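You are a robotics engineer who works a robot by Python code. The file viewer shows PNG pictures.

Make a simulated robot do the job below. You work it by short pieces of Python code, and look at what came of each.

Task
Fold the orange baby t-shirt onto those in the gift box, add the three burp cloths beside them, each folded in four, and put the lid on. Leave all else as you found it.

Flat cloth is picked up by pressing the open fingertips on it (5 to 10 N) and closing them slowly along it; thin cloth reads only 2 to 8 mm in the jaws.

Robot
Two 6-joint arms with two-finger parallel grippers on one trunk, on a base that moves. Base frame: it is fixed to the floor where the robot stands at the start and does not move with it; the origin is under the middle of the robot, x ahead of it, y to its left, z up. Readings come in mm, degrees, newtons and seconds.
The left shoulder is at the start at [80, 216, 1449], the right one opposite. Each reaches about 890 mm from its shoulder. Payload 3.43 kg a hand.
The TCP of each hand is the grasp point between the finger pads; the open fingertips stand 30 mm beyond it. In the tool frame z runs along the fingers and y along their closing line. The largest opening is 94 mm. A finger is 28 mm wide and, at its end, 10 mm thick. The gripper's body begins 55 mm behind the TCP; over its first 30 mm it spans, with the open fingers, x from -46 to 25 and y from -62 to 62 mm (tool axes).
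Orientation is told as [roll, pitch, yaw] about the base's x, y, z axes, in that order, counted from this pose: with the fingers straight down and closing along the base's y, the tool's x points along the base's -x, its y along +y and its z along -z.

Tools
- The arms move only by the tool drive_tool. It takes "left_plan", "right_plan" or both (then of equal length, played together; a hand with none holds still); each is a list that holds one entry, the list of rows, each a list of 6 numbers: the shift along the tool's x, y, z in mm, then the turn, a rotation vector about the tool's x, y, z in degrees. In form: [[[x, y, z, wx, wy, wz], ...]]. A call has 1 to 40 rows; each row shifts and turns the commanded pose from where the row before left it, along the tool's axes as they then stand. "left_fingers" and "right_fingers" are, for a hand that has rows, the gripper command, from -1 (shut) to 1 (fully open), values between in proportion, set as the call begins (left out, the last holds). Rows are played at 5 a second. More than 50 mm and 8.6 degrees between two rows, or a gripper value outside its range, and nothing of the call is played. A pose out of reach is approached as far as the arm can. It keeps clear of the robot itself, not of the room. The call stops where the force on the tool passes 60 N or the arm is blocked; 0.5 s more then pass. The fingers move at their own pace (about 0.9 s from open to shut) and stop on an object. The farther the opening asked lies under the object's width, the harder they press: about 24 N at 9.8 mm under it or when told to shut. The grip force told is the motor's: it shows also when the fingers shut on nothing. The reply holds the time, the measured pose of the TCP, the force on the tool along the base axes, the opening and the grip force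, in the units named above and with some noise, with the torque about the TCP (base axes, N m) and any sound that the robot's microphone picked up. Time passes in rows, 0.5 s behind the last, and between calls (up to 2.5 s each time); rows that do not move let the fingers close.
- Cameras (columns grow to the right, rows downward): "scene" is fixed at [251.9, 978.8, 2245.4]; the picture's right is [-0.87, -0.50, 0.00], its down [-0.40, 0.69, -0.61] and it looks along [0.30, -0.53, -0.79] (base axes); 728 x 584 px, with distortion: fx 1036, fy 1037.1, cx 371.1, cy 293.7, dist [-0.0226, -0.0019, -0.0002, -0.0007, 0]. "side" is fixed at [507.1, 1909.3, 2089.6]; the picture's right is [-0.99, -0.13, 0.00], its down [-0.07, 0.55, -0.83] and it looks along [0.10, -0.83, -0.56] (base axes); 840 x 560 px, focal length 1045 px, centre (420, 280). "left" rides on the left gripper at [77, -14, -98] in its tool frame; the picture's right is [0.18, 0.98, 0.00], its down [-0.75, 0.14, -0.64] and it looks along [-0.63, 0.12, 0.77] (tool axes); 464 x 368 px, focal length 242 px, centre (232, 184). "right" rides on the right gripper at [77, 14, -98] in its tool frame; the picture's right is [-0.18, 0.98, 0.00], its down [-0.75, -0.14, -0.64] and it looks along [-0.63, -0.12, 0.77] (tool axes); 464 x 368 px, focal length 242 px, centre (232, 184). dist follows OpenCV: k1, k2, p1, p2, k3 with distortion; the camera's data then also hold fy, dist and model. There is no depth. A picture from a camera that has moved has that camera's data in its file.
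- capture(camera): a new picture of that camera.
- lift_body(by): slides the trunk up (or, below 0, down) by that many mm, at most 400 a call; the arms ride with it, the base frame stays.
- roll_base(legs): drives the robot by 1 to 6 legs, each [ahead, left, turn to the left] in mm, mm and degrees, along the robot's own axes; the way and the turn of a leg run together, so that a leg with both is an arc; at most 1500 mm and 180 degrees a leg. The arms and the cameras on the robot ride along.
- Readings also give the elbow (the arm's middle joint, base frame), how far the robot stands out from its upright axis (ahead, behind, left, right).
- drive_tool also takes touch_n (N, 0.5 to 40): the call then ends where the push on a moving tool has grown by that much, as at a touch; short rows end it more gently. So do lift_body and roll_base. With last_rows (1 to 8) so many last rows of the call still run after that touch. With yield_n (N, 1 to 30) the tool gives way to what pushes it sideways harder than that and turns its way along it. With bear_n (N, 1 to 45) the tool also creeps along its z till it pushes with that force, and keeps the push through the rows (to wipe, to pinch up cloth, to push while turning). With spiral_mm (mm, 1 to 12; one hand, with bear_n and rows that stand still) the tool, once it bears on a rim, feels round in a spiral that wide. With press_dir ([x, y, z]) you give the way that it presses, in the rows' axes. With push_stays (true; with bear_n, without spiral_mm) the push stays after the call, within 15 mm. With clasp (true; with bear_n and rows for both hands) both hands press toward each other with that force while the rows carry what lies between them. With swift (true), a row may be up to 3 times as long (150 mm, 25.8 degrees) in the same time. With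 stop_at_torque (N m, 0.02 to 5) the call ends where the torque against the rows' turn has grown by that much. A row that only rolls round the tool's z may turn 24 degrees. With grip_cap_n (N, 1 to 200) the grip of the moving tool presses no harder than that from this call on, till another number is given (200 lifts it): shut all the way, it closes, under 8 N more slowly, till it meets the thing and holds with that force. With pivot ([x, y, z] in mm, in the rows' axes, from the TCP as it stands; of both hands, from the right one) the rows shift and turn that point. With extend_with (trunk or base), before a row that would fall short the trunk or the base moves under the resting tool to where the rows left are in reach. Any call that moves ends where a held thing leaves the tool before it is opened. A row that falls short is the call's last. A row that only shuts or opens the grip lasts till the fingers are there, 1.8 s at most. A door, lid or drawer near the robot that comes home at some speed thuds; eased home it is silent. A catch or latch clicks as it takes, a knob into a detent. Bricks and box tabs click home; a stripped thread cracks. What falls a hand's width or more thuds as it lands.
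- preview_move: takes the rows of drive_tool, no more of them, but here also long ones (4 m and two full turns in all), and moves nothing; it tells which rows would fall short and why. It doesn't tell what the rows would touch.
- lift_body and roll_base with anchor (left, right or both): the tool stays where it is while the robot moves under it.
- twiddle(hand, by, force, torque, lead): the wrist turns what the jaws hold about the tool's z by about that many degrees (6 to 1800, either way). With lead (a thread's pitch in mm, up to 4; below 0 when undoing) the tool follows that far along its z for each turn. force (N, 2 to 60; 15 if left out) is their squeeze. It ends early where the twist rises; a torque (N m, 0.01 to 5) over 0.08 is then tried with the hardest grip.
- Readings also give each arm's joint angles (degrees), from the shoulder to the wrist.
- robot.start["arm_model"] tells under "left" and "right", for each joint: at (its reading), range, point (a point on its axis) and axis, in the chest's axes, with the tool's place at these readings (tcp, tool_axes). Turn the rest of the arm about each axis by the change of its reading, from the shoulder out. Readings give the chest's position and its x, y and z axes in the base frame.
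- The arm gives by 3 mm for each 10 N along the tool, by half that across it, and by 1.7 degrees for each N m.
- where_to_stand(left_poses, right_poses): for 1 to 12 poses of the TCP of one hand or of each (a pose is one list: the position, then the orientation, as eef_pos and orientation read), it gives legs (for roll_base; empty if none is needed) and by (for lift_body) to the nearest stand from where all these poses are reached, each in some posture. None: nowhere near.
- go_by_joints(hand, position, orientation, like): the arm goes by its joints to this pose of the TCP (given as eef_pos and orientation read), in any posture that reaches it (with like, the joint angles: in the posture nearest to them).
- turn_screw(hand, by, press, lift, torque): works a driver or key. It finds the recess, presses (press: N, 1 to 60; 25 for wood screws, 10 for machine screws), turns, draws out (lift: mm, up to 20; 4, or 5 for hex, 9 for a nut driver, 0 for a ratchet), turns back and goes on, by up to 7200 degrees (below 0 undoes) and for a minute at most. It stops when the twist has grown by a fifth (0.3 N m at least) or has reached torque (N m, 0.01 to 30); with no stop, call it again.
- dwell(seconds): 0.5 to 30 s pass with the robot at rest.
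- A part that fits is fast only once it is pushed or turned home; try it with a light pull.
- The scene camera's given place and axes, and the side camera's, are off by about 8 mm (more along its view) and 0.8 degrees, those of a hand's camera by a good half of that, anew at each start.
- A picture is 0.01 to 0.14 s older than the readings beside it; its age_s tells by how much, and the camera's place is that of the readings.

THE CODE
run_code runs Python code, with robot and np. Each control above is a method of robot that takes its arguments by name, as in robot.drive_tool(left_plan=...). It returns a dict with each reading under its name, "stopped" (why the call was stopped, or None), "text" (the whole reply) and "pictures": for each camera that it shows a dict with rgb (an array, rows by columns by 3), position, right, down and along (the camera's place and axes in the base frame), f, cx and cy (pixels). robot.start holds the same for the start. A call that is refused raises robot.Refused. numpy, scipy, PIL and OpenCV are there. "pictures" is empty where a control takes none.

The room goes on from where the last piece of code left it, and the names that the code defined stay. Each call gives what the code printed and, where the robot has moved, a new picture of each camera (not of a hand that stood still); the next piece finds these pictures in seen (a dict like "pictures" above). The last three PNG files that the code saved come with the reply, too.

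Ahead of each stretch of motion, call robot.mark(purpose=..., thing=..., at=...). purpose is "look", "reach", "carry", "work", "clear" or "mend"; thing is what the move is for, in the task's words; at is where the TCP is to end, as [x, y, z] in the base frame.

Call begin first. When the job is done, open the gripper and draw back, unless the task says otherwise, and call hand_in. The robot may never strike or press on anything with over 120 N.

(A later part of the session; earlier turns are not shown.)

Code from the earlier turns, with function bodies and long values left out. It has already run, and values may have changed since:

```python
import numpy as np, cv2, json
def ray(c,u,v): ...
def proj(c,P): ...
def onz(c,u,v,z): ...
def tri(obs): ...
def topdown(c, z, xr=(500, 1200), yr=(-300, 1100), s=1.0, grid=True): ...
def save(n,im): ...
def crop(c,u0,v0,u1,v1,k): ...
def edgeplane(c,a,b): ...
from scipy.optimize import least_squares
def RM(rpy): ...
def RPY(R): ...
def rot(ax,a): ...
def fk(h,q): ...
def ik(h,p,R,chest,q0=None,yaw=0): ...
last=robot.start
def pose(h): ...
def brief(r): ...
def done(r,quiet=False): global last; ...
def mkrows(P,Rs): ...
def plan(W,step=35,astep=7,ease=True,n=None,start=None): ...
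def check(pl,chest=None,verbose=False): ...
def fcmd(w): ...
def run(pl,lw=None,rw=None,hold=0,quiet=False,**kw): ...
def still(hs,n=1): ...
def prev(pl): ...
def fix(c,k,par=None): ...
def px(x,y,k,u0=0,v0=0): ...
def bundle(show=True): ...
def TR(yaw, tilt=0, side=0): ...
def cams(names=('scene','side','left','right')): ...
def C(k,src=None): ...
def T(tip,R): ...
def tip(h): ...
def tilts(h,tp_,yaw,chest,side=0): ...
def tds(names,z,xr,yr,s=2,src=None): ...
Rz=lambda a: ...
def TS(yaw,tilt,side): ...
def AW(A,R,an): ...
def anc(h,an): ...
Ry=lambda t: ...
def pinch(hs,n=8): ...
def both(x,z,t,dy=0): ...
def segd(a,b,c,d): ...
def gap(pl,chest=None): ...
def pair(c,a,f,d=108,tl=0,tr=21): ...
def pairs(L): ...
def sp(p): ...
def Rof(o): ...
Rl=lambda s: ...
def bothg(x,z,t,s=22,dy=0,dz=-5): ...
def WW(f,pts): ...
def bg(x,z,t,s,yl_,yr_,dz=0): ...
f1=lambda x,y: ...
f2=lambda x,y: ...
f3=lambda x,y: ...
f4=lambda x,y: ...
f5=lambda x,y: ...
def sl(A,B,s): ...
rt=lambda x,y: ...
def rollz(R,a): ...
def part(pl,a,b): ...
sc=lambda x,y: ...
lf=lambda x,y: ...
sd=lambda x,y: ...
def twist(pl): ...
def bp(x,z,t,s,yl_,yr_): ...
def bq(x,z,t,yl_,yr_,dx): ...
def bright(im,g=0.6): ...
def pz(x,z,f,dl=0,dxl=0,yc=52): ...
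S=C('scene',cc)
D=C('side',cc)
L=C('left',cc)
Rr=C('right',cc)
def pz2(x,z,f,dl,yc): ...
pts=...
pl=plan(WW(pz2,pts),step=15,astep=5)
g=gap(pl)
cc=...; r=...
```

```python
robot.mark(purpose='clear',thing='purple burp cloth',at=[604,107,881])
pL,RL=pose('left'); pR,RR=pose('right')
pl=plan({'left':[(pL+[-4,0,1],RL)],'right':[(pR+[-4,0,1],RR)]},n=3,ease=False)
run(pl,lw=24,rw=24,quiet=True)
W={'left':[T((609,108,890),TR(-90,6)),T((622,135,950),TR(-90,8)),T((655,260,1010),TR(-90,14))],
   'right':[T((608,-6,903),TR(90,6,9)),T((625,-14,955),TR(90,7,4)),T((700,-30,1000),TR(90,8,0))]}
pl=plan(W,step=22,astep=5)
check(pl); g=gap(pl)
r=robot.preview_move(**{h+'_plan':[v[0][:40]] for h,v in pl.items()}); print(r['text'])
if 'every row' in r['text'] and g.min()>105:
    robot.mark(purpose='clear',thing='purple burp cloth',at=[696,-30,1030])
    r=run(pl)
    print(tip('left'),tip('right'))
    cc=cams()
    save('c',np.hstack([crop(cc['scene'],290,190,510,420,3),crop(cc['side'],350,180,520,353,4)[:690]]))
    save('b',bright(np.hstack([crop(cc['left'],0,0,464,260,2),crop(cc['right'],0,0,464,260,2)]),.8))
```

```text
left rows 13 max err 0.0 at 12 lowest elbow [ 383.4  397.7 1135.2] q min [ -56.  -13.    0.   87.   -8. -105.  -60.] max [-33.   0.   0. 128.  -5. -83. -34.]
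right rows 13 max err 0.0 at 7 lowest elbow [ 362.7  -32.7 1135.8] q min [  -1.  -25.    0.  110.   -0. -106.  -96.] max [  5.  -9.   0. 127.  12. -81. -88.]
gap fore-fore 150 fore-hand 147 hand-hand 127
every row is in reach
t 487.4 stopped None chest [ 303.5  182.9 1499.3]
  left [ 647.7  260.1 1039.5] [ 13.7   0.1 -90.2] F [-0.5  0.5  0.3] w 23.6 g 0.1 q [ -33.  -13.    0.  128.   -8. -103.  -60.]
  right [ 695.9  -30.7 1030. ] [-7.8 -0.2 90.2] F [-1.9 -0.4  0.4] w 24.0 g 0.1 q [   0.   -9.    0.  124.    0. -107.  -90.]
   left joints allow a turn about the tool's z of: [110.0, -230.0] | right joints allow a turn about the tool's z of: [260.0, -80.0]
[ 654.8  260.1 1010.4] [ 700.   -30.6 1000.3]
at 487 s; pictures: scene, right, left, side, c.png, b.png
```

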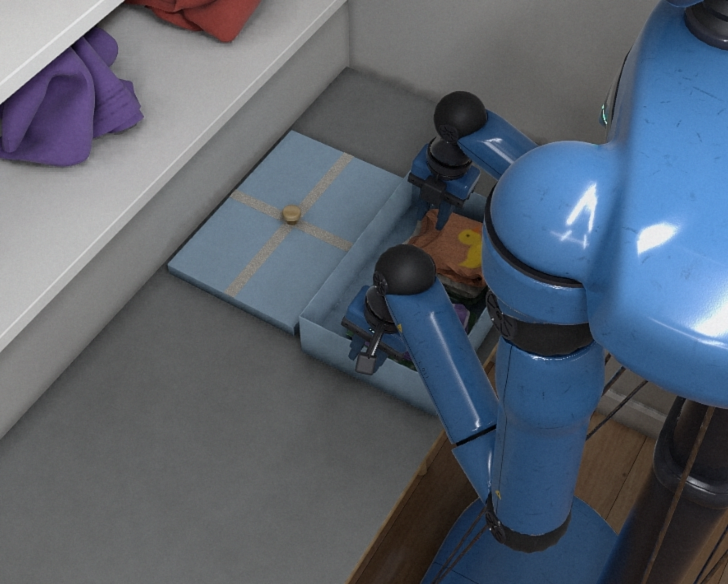

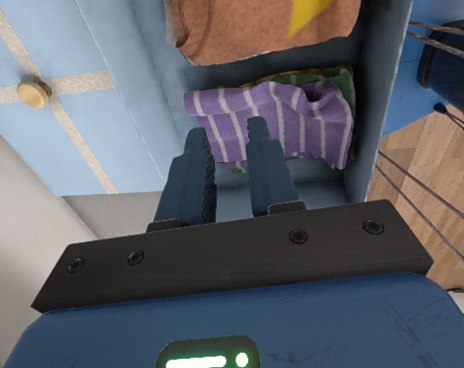

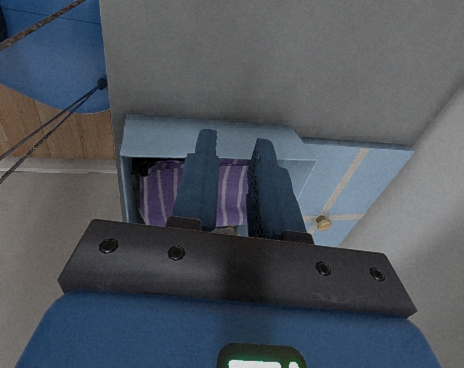

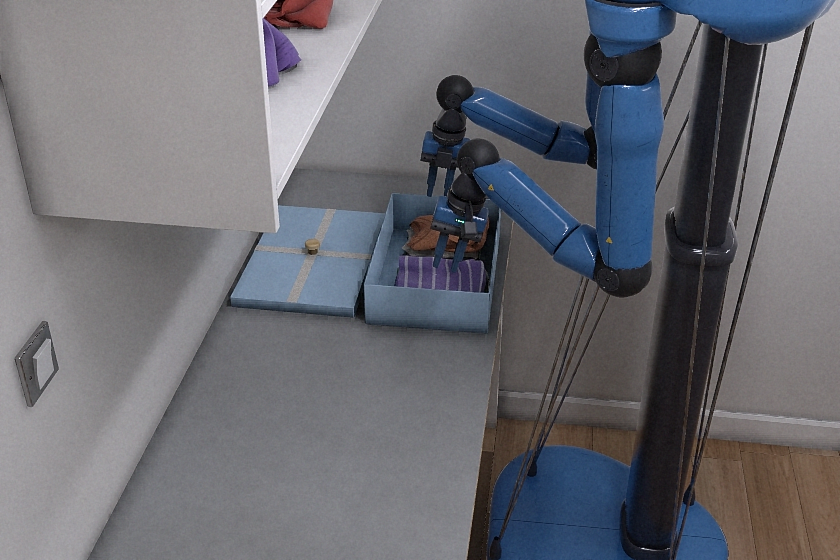

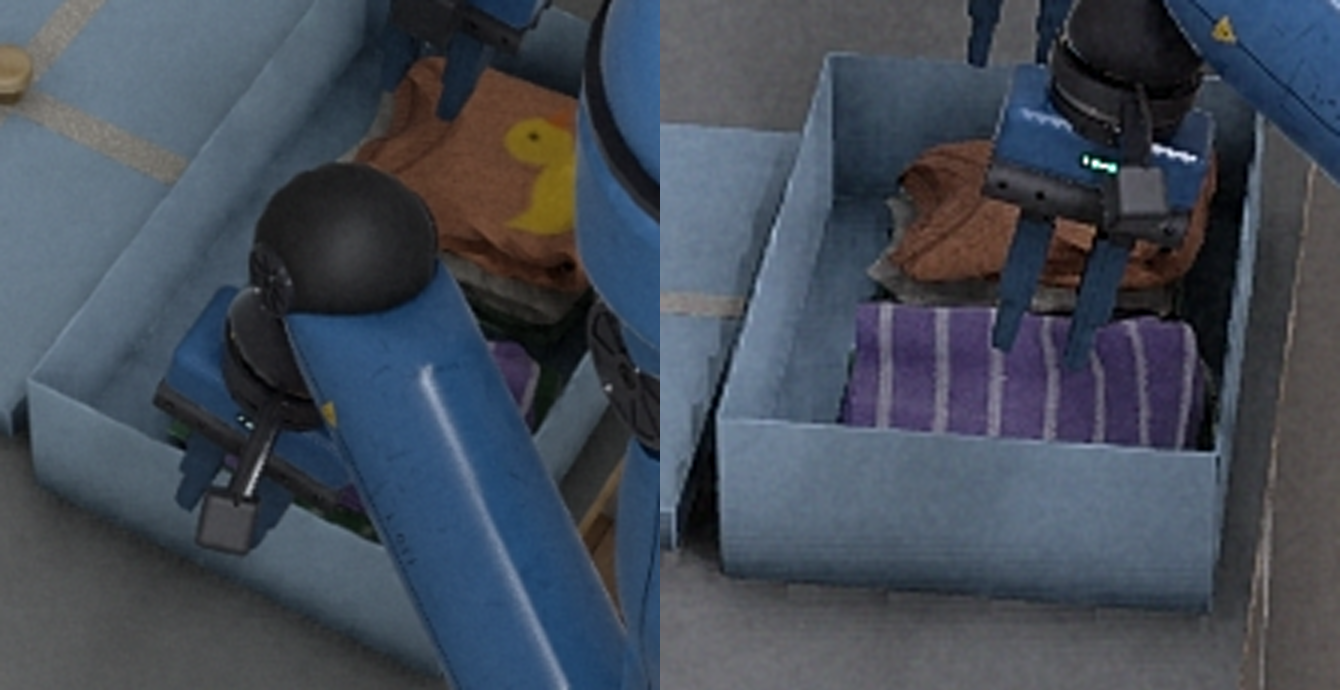

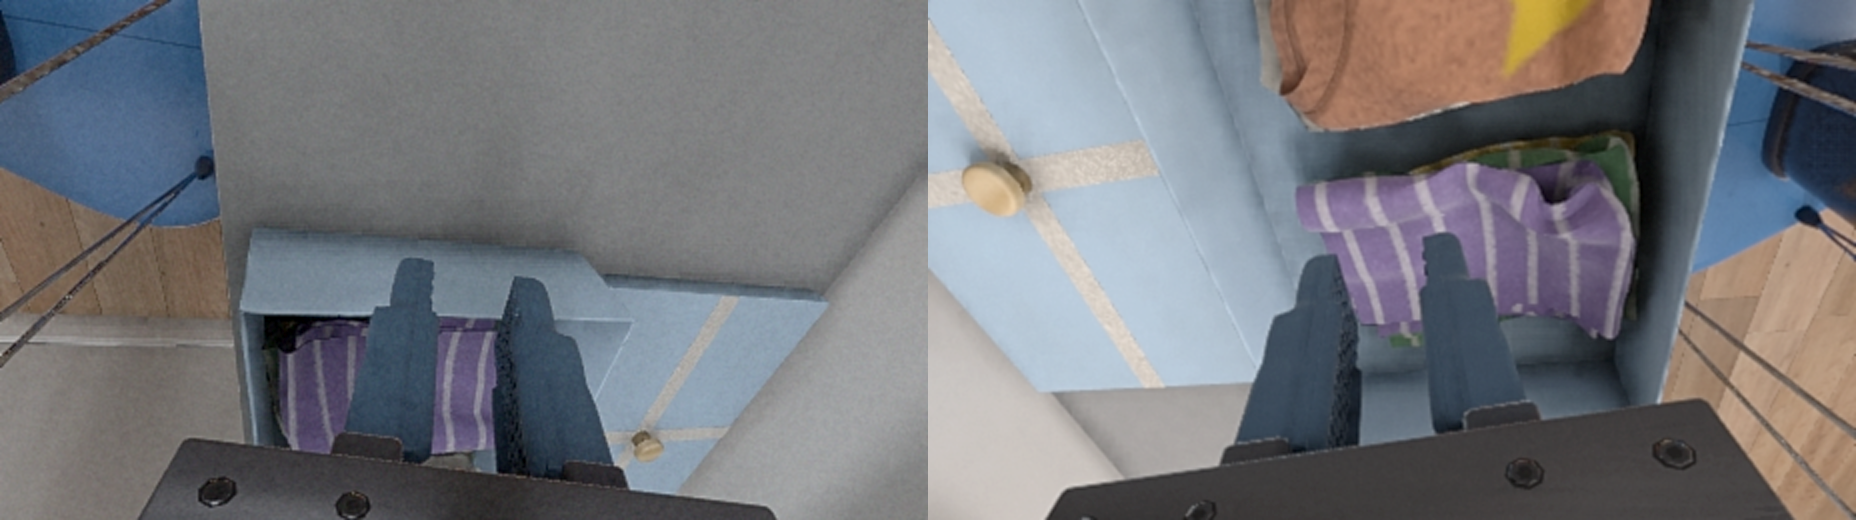

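```python
def avgc(names,n=6):
    out={}
    for k in names:
        ims=[robot.capture(camera=k)['pictures'][k] for _ in range(n)]
        c=dict(ims[-1]); c['rgb']=np.mean([i['rgb'].astype(float) for i in ims],0).round().astype(np.uint8); out[k]=c
    return out
cA=avgc(['scene','side','left','right'])
save('a',crop(cA['scene'],150,115,450,385,4))
save('b',crop(cA['side'],215,180,520,345,5))
save('c',np.hstack([crop(cA['scene'],272,195,312,235,12),crop(cA['side'],292,227,332,267,12),crop(cA['right'],5,65,65,125,8),]))
```

```text
at 487 s; pictures: a.png, b.png, c.png
```

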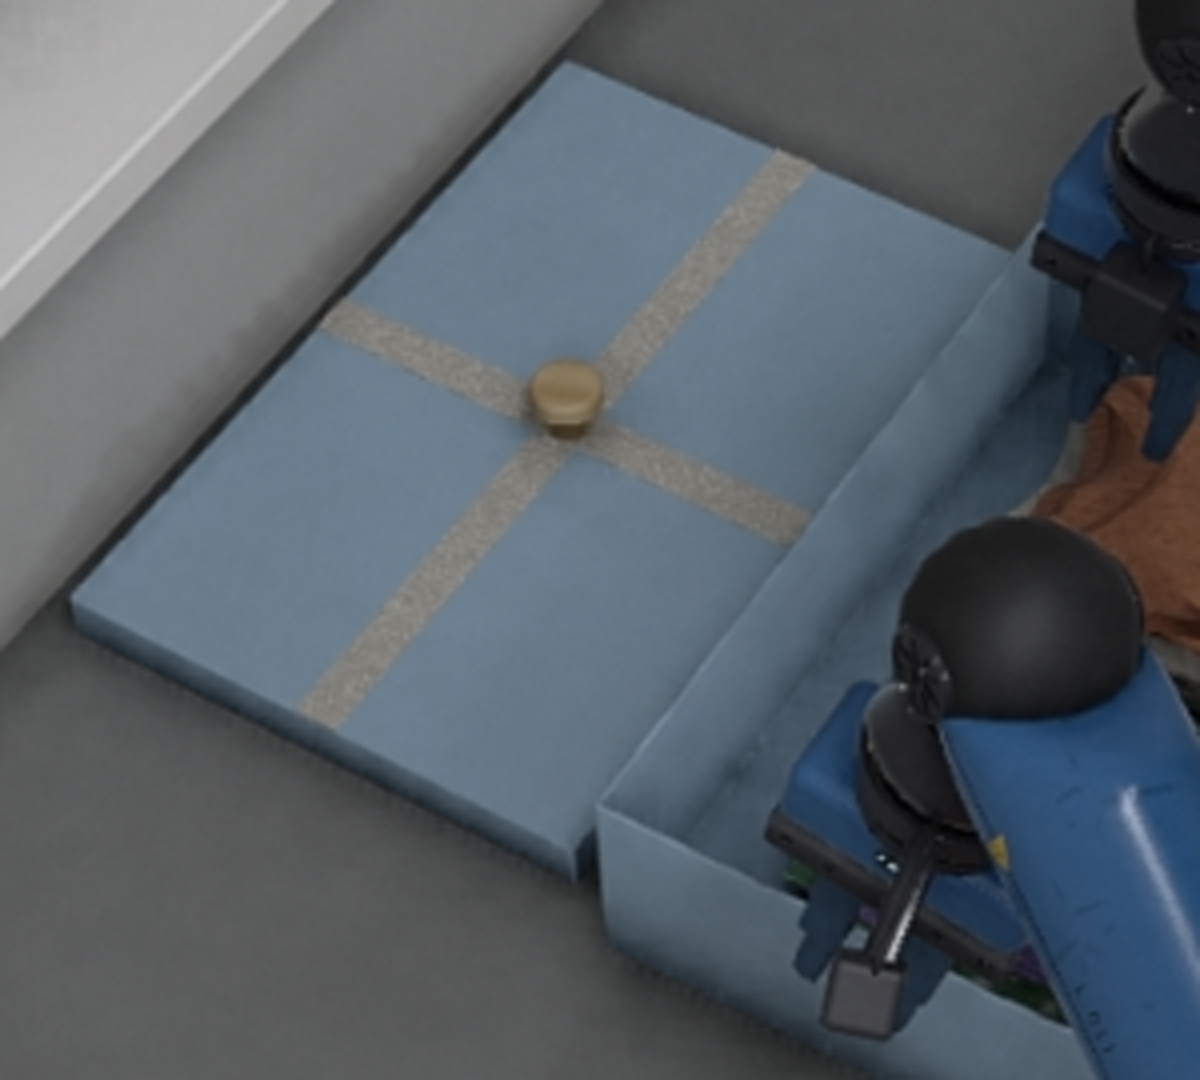

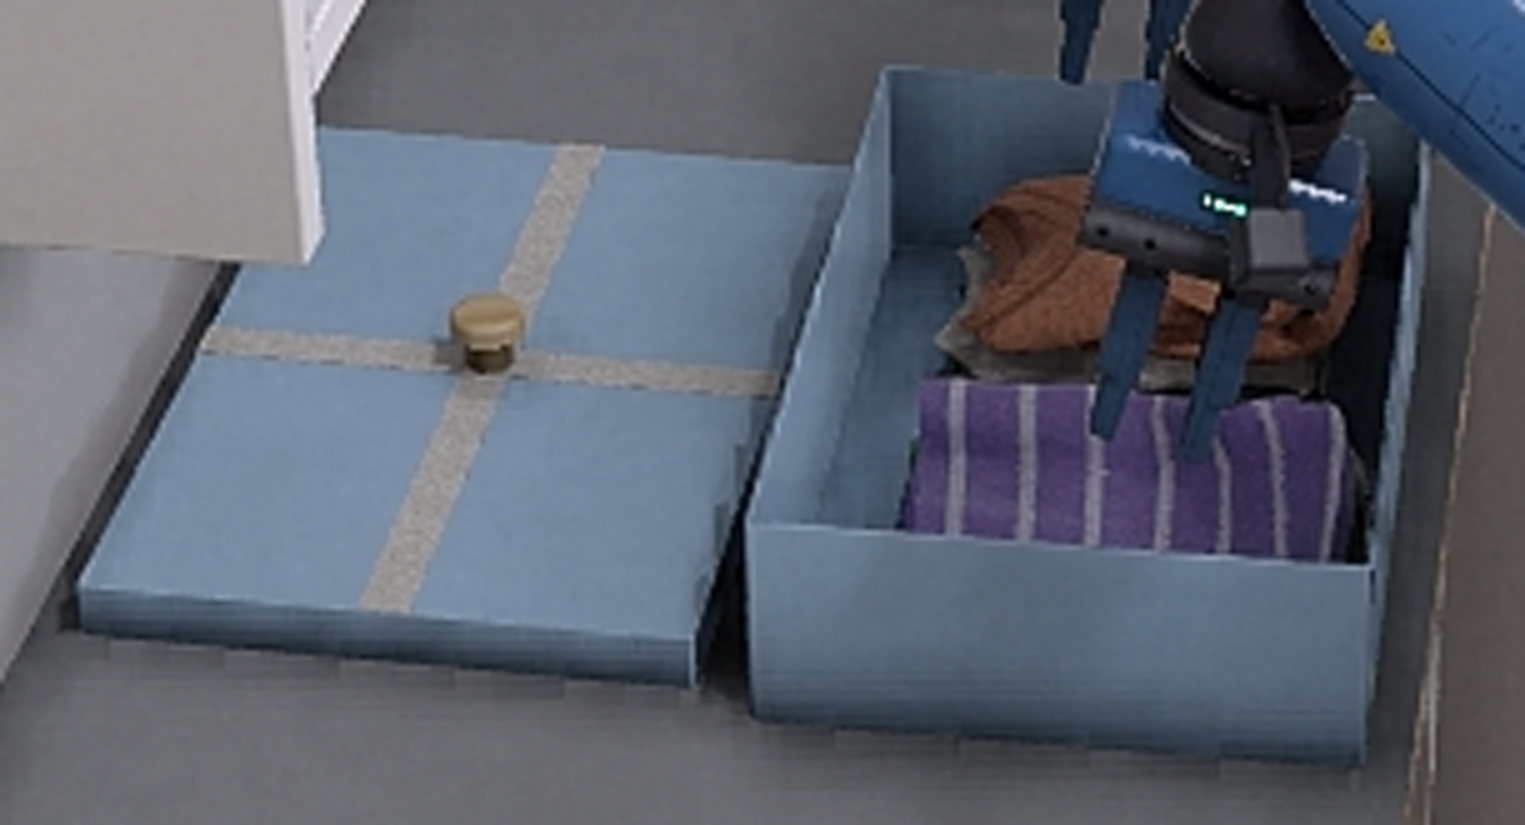

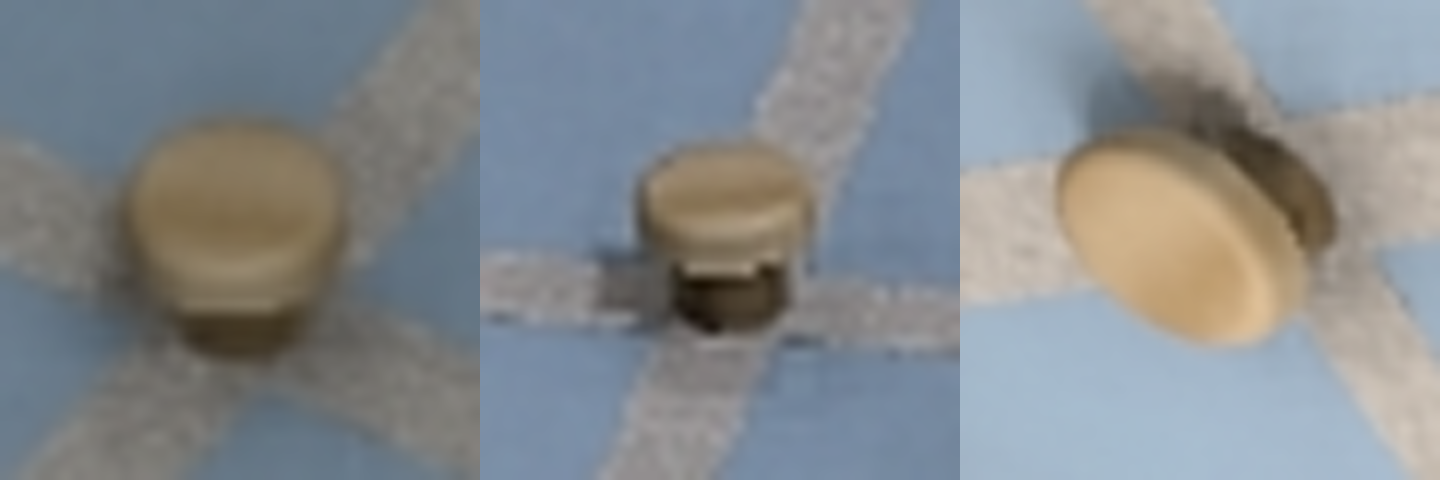

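```python
S=C('scene',cA);D=C('side',cA);L=C('left',cA);Rr=C('right',cA)
s_=lambda x,y:px(x,y,4,150,115); d_=lambda x,y:px(x,y,5,215,180); h_=lambda x,y:px(x,y,2,0,0)
def rectpt(p,a,b): 
    cx,cy,yaw,w,l,z=p; return np.array([cx,cy,z])+Rz(yaw)@np.array([a*w/2,b*l/2,0])
def fitrect(obs,p0,fixz=None):
    def f(p):
        r=[(proj(c,rectpt(p,a,b))[0]-np.array(uv))*np.linalg.norm(rectpt(p,a,b)-c['position'])/c['f'] for c,uv,a,b in obs]
        r=np.concatenate(r)
        return r if fixz is None else np.r_[r,(p[5]-fixz)*10]
    s=least_squares(f,p0); return s.x.round(2),s.fun.round(1)
oS=[(S,s_(72,597),1,1),(S,s_(567,61),1,-1),(S,s_(574,850),-1,1),(S,s_(318,717),0,1),(S,s_(796,157),0,-1),(S,s_(333,312),1,0)]
oD=[(D,d_(79,587),1,1),(D,d_(694,638),-1,1),(D,d_(385,609),0,1),(D,d_(581,146),0,-1),(D,d_(210,340),1,0)]
p0=[983,-42,-1.4,267,395,819]
print('both',*fitrect(oS+oD,p0)); print('scene',*fitrect(oS,p0,819)); print('side',*fitrect(oD,p0,819))
print('lid skirt',tri([(S,*s_(575,880)),(D,*d_(693,688))]),tri([(S,*s_(574,850)),(D,*d_(694,638))]))
print('box FL',tri([(S,*s_(598,804)),(D,*d_(748,520))]),tri([(S,*s_(598,804)),(D,*d_(748,520)),(L,*h_(632,320))]))
print('box NL',tri([(D,*d_(1372,567)),(L,*h_(240,310))]))
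print('box FR side', onz(D,*d_(884,66),896))
print('knob top',tri([(S,*px(236,200,12,272,195)),(D,*px(725-480,185,12,292,227)),(Rr,*px(1165-960,243,8,5,65))]))
print('purple near fold',tri([(D,*d_(1338,405)),(Rr,*h_(1598-928,178))]),'far',tri([(D,*d_(921,382)),(Rr,*h_(1298-928,205))]))
```

```text
both [983.5 -46.5  -1.1 263.7 395.1 821.9] [ 0.5 -0.1 -0.2 -0.9  0.2 -0.7 -0.   1.2  0.1  0.6  0.   0.7  0.8 -1.  -0.5 -0.1 -0.1  0.9  0.7 -0.1 -1.6 -0.3]
scene [985.1 -48.6  -1.1 264.5 395.8 819. ] [ 0.2 -0.4 -0.1 -1.   0.  -0.8 -0.2  1.   0.2  0.7 -0.1  0.5  0. ]
side [984.5 -50.9  -1.  264.1 396.  819. ] [ 1.1 -0.8 -0.4 -0.   0.1  1.   0.5 -0.1 -1.4 -0.1  0. ]
lid skirt (array([856.8, 152.5, 795.6]), [0.6, 0.6]) (array([854.6, 155. , 823. ]), [0.0, 0.0])
box FL (array([826.6, 174.2, 897.8]), [0.0, 0.0]) (array([827.2, 170.3, 892.4]), [1.9, 2.3, 3.0])
box NL (array([571.7, 181.6, 902.9]), [1.2, 1.2])
box FR side [ 826.8 -209.5  896. ]
knob top (array([982.3, -41.9, 853. ]), [1.4, 1.1, 1.7])
purple near fold (array([605.7,   1.3, 860. ]), [7.9, 7.9]) far (array([781.4,  -4.6, 854.9]), [0.5, 0.5])
at 487 s; pictures: none, as the robot has not moved
```

```python
chest=np.array(last['chest position'],float)
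def caps(h,tp,R,chest=chest):
    p=np.array(tp,float)-30*R[:,2]
    q,e,el=ik(h,p,R,chest,last[h+'_joint angles']); sh=chest+[80,216 if h=='left' else -216,0]; w=p-205*R[:,2]
    return [(sh,el,70),(el,w,48),(w,p-60*R[:,2],58),(p-60*R[:,2],p+30*R[:,2],30),(p-120*R[:,2],p+77*R[:,0]-98*R[:,2],20)],q,e
tg=[(827,174,897),(765,174,897),(700,174,897),(635,174,897),(574,174,897),(827,60,897),(827,-100,897),(827,-208,897),(574,60,897),(574,-100,897)]
for tp,R in [((700,420,1040),TR(-90,20)),((760,480,1060),TR(-90,25)),((850,480,1060),TR(-90,30)),((880,420,1080),TR(-90,35)),((640,560,1040),TR(-90,20)),((700,640,1030),TR(-90,20)),((800,600,1030),TR(-90,20)),((900,520,1030),TR(-90,25))]:
    cp,q,e=caps('left',tp,R); s=''
    for c in (S,D):
        s+=' '+''.join('X' if min(segd(a,b,np.array(t,float),c['position'])-r for a,b,r in cp)<0 else '.' for t in tg)
    print(tp,s,round(e,1),q.round())
```

```text
(700, 420, 1040)  XXXXX....X ..X......X 0.0 [  5. -15.   0. 134.   2. -99. -95.]
(760, 480, 1060)  .........X .X...XX..X 0.0 [  16.   -6.    0.  128.    7.  -98. -104.]
(850, 480, 1060)  ....X...XX X....XXXXX 0.0 [  13.    4.    0.  115.    7.  -90. -101.]
(880, 420, 1080)  XXX.X...XX ......XX.X 0.0 [  3.   5.   0. 115.   2. -86. -93.]
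(640, 560, 1040)  .........X ...XX...XX 0.0 [  42.  -15.    0.  134.   14. -103. -127.]
(700, 640, 1030)  ........XX ..XXX...X. 0.0 [  46.    0.    0.  117.   15. -103. -131.]
(800, 600, 1030)  ....X...XX XX...XX.X. 0.0 [  31.    8.    0.  107.   10.  -98. -118.]
(900, 520, 1030)  ...XX...XX .....XX.XX 0.0 [  16.   14.    0.   98.    7.  -88. -105.]
at 487 s; pictures: none, as the robot has not moved
```

```python
W={'left':[T((760,480,1060),TR(-90,25))],'right':[T((983,-45,1040),TR(88.9))]}
pl=plan(W,step=32,astep=6)
check(pl); g=gap(pl)
r=robot.preview_move(**{h+'_plan':[v[0][:40]] for h,v in pl.items()}); print(r['text'])
if 'every row' in r['text'] and g.min()>105:
    robot.mark(purpose='reach',thing='lid',at=[983,-45,1070])
    r=run(pl,rw=58)
    print(tip('left'),tip('right'))
    cB=avgc(['scene','side','right'])
    save('a',crop(cB['scene'],270,150,520,430,4))
    save('b',crop(cB['side'],345,180,520,345,6))
    save('c',crop(cB['right'],0,0,464,260,3))
```

```text
left rows 11 max err 0.0 at 2 lowest elbow [ 383.6  399.2 1135.2] q min [ -33.  -14.    0.  128.   -8. -103. -104.] max [ 16.  -6.   0. 132.   7. -98. -60.]
right rows 11 max err 0.0 at 1 lowest elbow [ 379.3  -32.5 1135.2] q min [   0.   -9.    0.   54.   -0. -110.  -90.] max [  1.  44.   0. 123.   0. -98. -90.]
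gap fore-fore 292 fore-hand 291 hand-hand 295
every row is in reach
t 490.2 stopped None chest [ 303.2  182.8 1499.3]
  left [ 746.5  481.5 1086.7] [ 25.4  -0.1 -89.6] F [1.5 0.9 0. ] w 23.6 g 0.1 q [  16.   -6.    0.  128.    7.  -98. -104.]
  right [ 982.7  -44.4 1071.1] [-0.3  0.4 88.8] F [-1.3  0.2 -1.9] w 58.0 g 0.0 q [  1.  44.   0.  55.  -0. -98. -90.]
   left joints allow a turn about the tool's z of: [60.0, -270.0] | right joints allow a turn about the tool's z of: [260.0, -80.0]
[ 759.4  481.5 1059.6] [ 982.9  -44.6 1041.1]
at 490 s; pictures: scene, right, left, side, a.png, b.png, c.png
```

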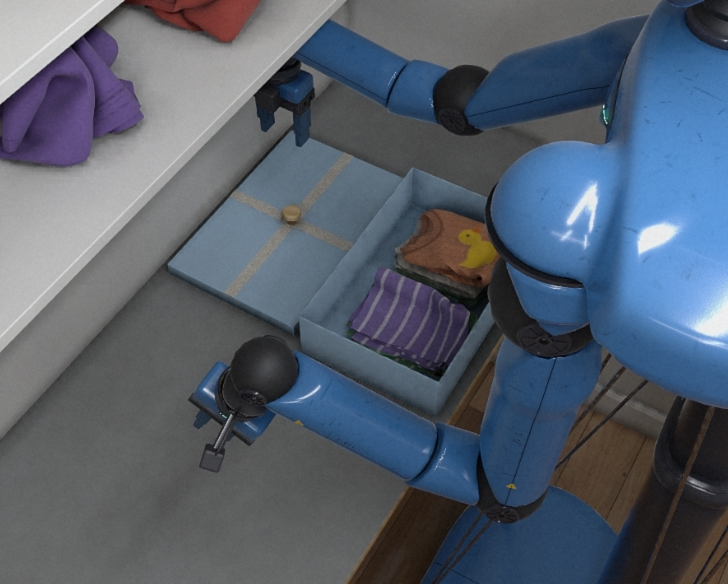

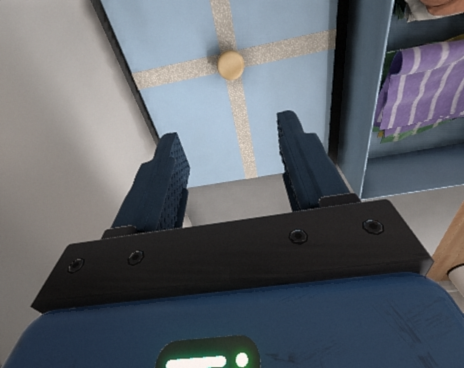

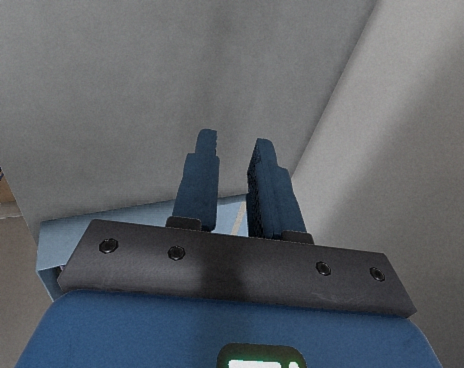

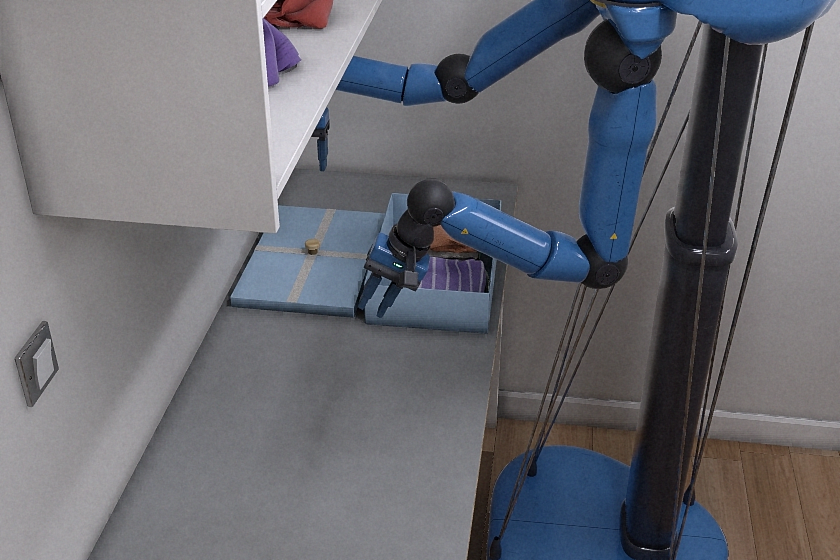

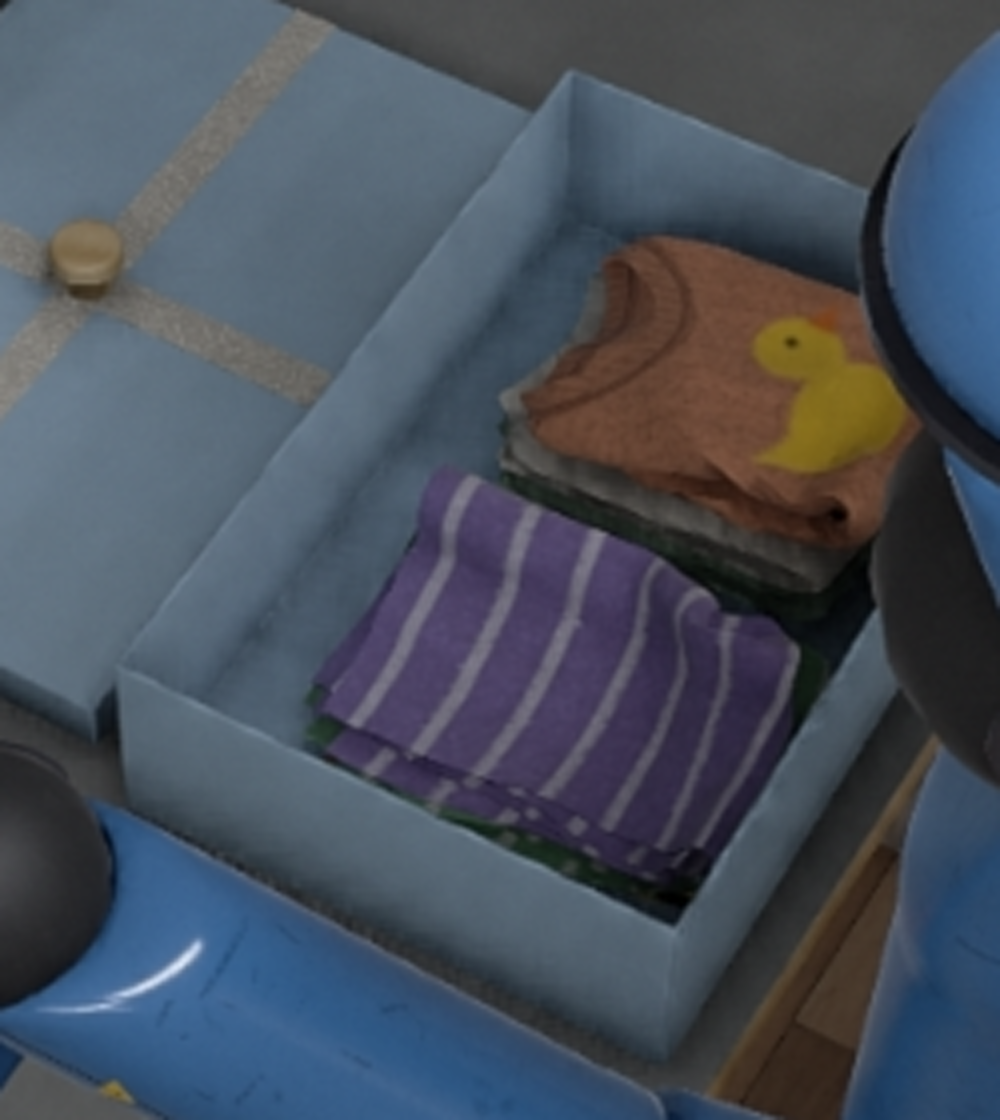

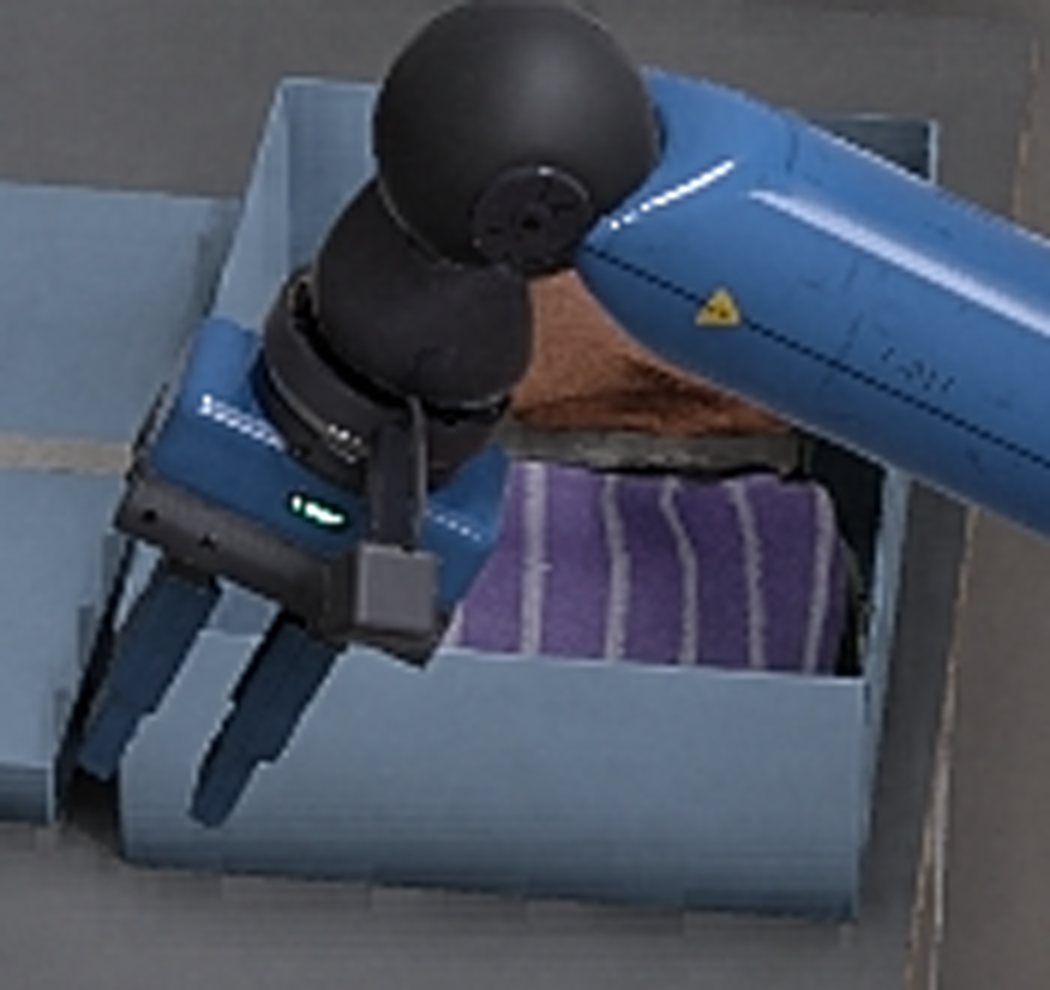

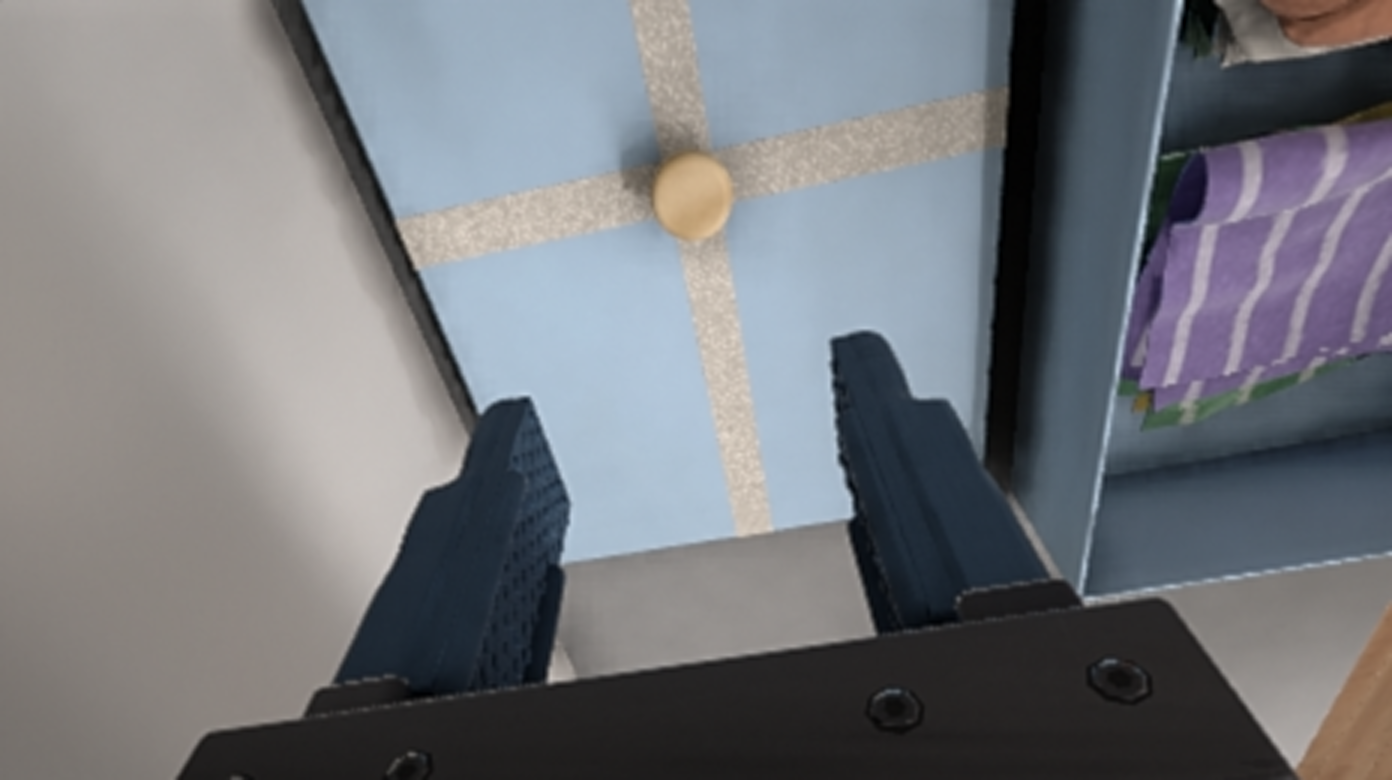

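```python
S2=C('scene',cB);D2=C('side',cB);R2=C('right',cB)
s2=lambda x,y:px(x,y,4,270,150); d2=lambda x,y:px(x,y,6,345,180); r2=lambda x,y:px(x,y,3,0,0)
bS=[(S2,s2(119,665),1,1),(S2,s2(572,69),1,-1),(S2,s2(674,934),-1,1)]
bD=[(D,d_(748,520),1,1),(D2,d2(281,77),1,-1),(D2,d2(938,119),-1,-1),(D2,d2(868,682),-1,1)]
b0=[699,-18,0,252,382,897]
print('both',*fitrect(bS+bD,b0)); print('scene',*fitrect(bS,b0,897)); print('side',*fitrect(bD,b0,897))
for z in (819,822):
    print(z,'ribbon ends',onz(R2,*r2(409,243),z),onz(R2,*r2(1005,116),z),onz(R2,*r2(755,533),z),'top',onz(R2,*r2(660,0),z))
    print('   edges',onz(R2,*r2(303,0),z),onz(R2,*r2(476,410),z),'|',onz(R2,*r2(1013,0),z),onz(R2,*r2(984,455),z),'|',onz(R2,*r2(567,563),z),onz(R2,*r2(846,521),z))
print('knob',onz(R2,*r2(693,198),852),tri([(R2,*r2(693,198)),(S,*px(236,200,12,272,195)),(D,*px(725-480,185,12,292,227)),(Rr,*px(1165-960,243,8,5,65))]))
print('box far edge',onz(R2,*r2(1176,0),897),onz(R2,*r2(1082,599),897),onz(R2,*r2(1390,556),897))
```

```text
both [699.2 -16.4  -0.2 253.6 383.7 897.9] [-0.9  0.1 -0.4 -0.   1.3 -0.2 -0.2  0.4  1.3 -0.3 -0.4  0.2 -0.6 -0.2]
scene [699.7 -17.   -0.2 252.2 384.1 897. ] [-0.5  0.3  0.3  0.2  0.2 -0.5  0. ]
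side [699.4 -17.9  -0.1 254.8 383.5 897. ] [-0.4  0.3  0.3 -0.1 -0.3  0.2  0.3 -0.4  0. ]
819 ribbon ends [1120.8  -42.9  819. ] [851.8 -36.8 819. ] [991.2 161.5 819. ] top [ 984.  -105.5  819. ]
   edges [1119.1 -135.1  819. ] [1125.4   45.3  819. ] | [850.7 -76.4 819. ] [854.9 133.3 819. ] | [1112.8  160.1  819. ] [935.4 164.  819. ]
822 ribbon ends [1119.4  -43.6  822. ] [852.7 -37.5 822. ] [990.9 159.1 822. ] top [ 983.9 -105.6  822. ]
   edges [1117.8 -135.   822. ] [1124.1   43.9  822. ] | [851.7 -76.7 822. ] [855.8 131.2 822. ] | [1111.5  157.8  822. ] [935.7 161.6 822. ]
knob [985.  -41.5 852. ] (array([983.2, -42. , 852.6]), [1.8, 2.1, 1.1, 1.4])
box far edge [828.3 -75.  897. ] [826.9 178.8 897. ] [682.3 180.3 897. ]
at 490 s; pictures: none, as the robot has not moved
```

```python
robot.mark(purpose='reach',thing='lid',at=[983,-44,911])
r=done(robot.lift_body(by=-160))
print(tip('left'),tip('right'))
cD=avgc(['scene','side','right'],4)
save('c',crop(cD['right'],80,0,400,240,4))
save('a',np.hstack([crop(cD['scene'],230,130,350,250,6),crop(cD['side'],252,165,372,285,6)]))
```

```text
t 492.8 stopped None chest [ 303.3  183.  1339.9]
  left [746.5 481.6 927.6] [ 25.4  -0.1 -89.6] F [ 2.4  1.3 -0.5] w 23.6 g 0.2 q [  16.   -6.    0.  128.    7.  -98. -104.]
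  right [982.7 -44.4 911.2] [-0.4  0.4 88.8] F [-0.7  1.   1.5] w 58.0 g 0.0 q [  1.  44.   0.  55.  -0. -98. -90.]
[759.4 481.6 900.5] [982.9 -44.6 881.2]
at 493 s; pictures: scene, right, left, side, c.png, a.png
```

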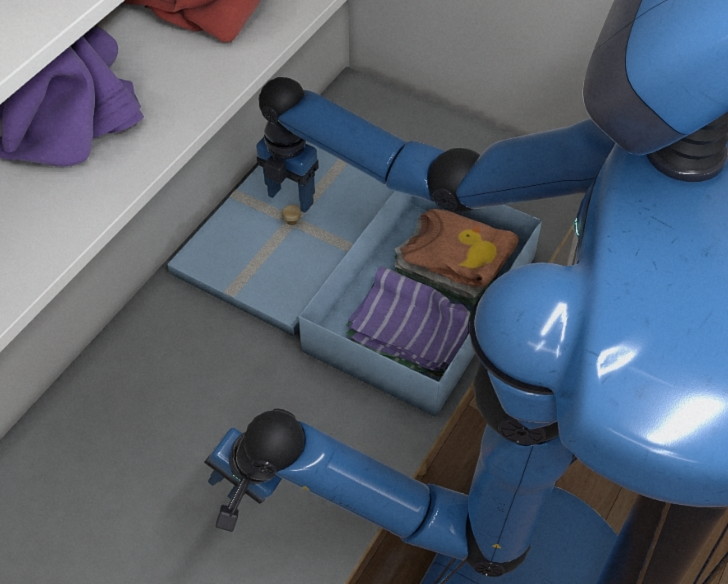

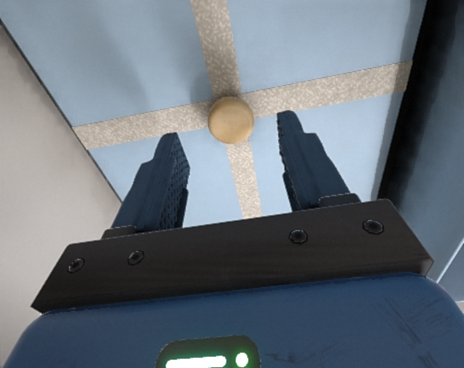

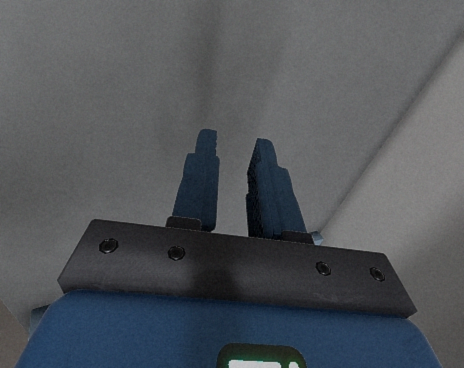

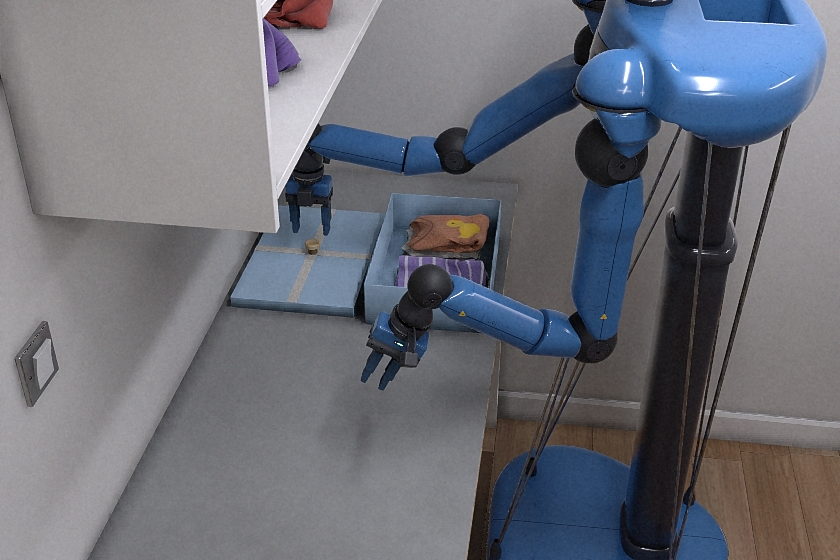

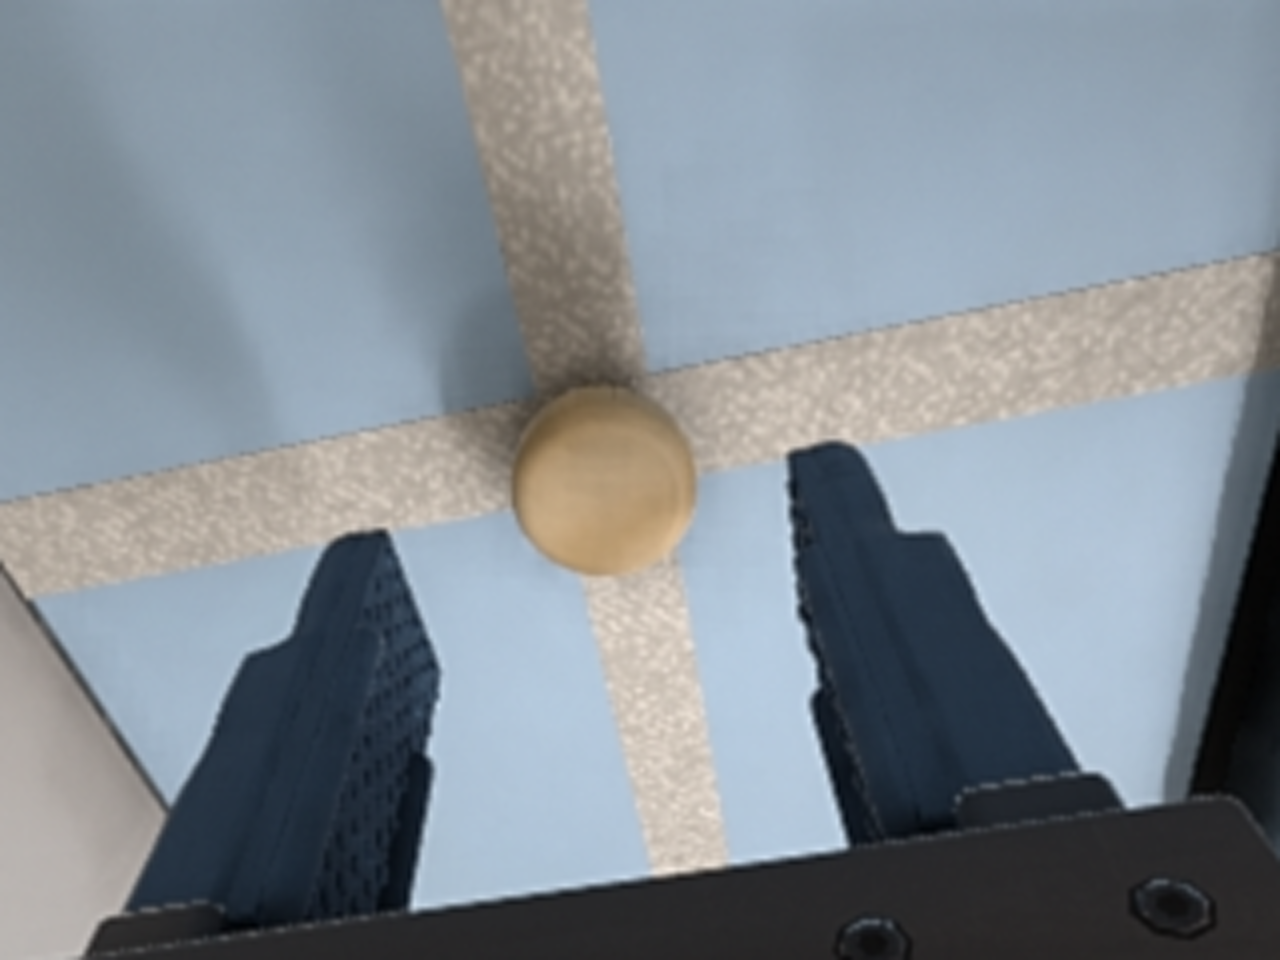

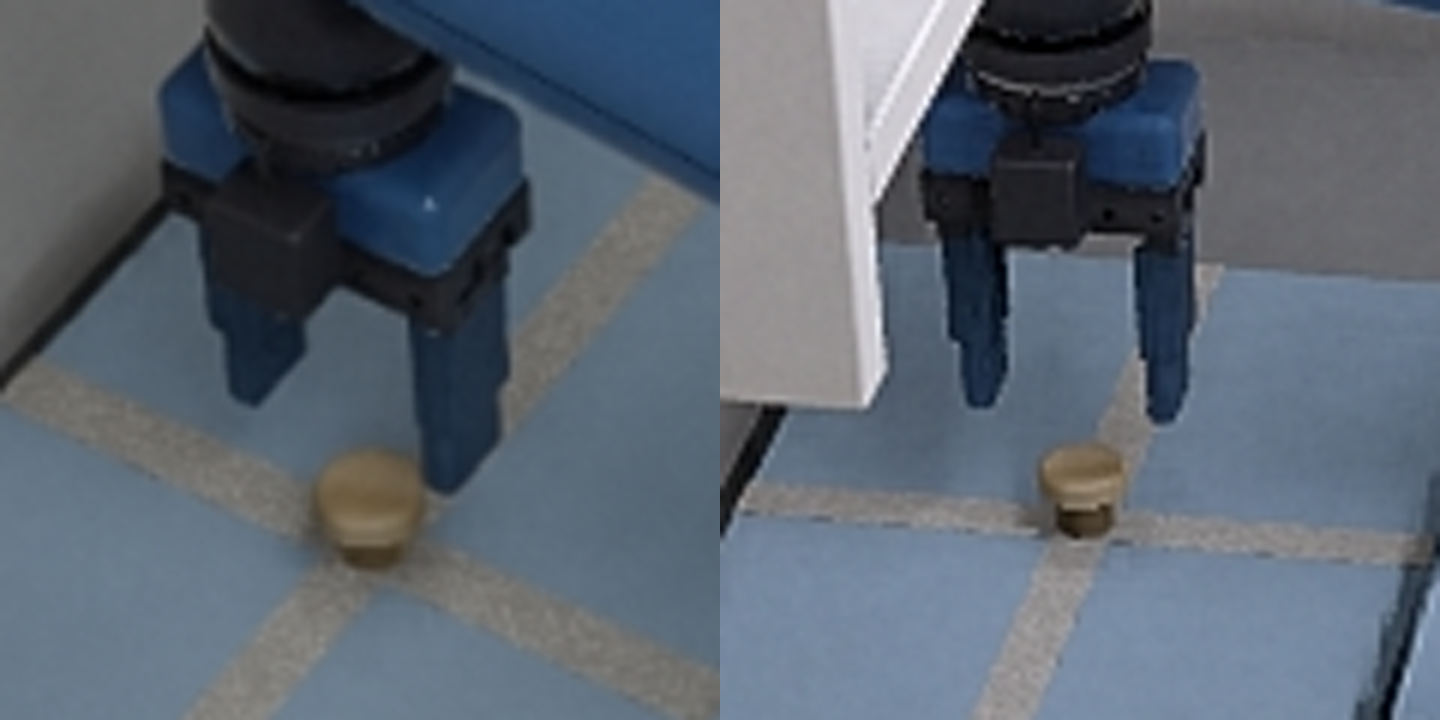

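```python
R3=C('right',cD); r3=lambda x,y:px(x,y,4,80,0)
print('knob',tri([(R2,*r2(693,197)),(R3,*r3(604,482))]))
print('rib +x end',tri([(R2,*r2(409,243)),(R3,80,138)]),'-x end',tri([(R2,*r2(1005,116)),(R3,409.5,75)]))
p,R=pose('right')
print('finger corners proj (zoomed)',[((proj(R3,p+R@np.array(v))[0]-[80,0]+.5)*4-.5).round() for v in [(14,-29,30),(-14,-29,30),(14,29,30),(-14,29,30)]])
for z in (820,822,824):
    a=onz(R3,*r3(515,0),z); b=onz(R3,*r3(690,872),z); c_=onz(R3,*r3(20,548),z); d=onz(R3,*r3(1250,314),z)
    u=b-a; v=d-c_; t=np.linalg.solve(np.c_[u[:2],-v[:2]],(c_-a)[:2]); print(z,a+t[0]*u,'yaw',np.degrees(np.arctan2(-u[0],u[1])).round(2),np.degrees(np.arctan2(-v[1],-v[0])).round(2),'width',np.linalg.norm(onz(R3,80,138,z)-onz(R3,409.5,75,z)).round(1))
S3=C('scene',cD);D3=C('side',cD)
print('tips proj scene',[((proj(S3,p+R@np.array(v))[0]-[230,130]+.5)*6-.5).round() for v in [(-14,-34,30),(-14,34,30)]],'side',[((proj(D3,p+R@np.array(v))[0]-[252,165]+.5)*6-.5+[720,0]).round() for v in [(-14,-34,30),(-14,34,30)]])
```

```text
knob (array([985.3, -38.2, 837. ]), [0.5, 0.5])
rib +x end (array([1118.5,  -44. ,  824. ]), [0.0, 0.0]) -x end (array([854.6, -40.2, 829.7]), [1.1, 1.1])
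finger corners proj (zoomed) [array([394., 519.]), array([450., 670.]), array([788., 445.]), array([802., 611.])]
820 [984.8 -40.  820. ] yaw -1.63 -1.17 width 273.8
822 [984.6 -40.8 822. ] yaw -1.63 -1.17 width 271.0
824 [984.4 -41.6 824. ] yaw -1.63 -1.17 width 268.1
tips proj scene [array([241., 403.]), array([434., 493.])] side [array([980., 405.]), array([1160.,  420.])]
at 493 s; pictures: none, as the robot has not moved
```

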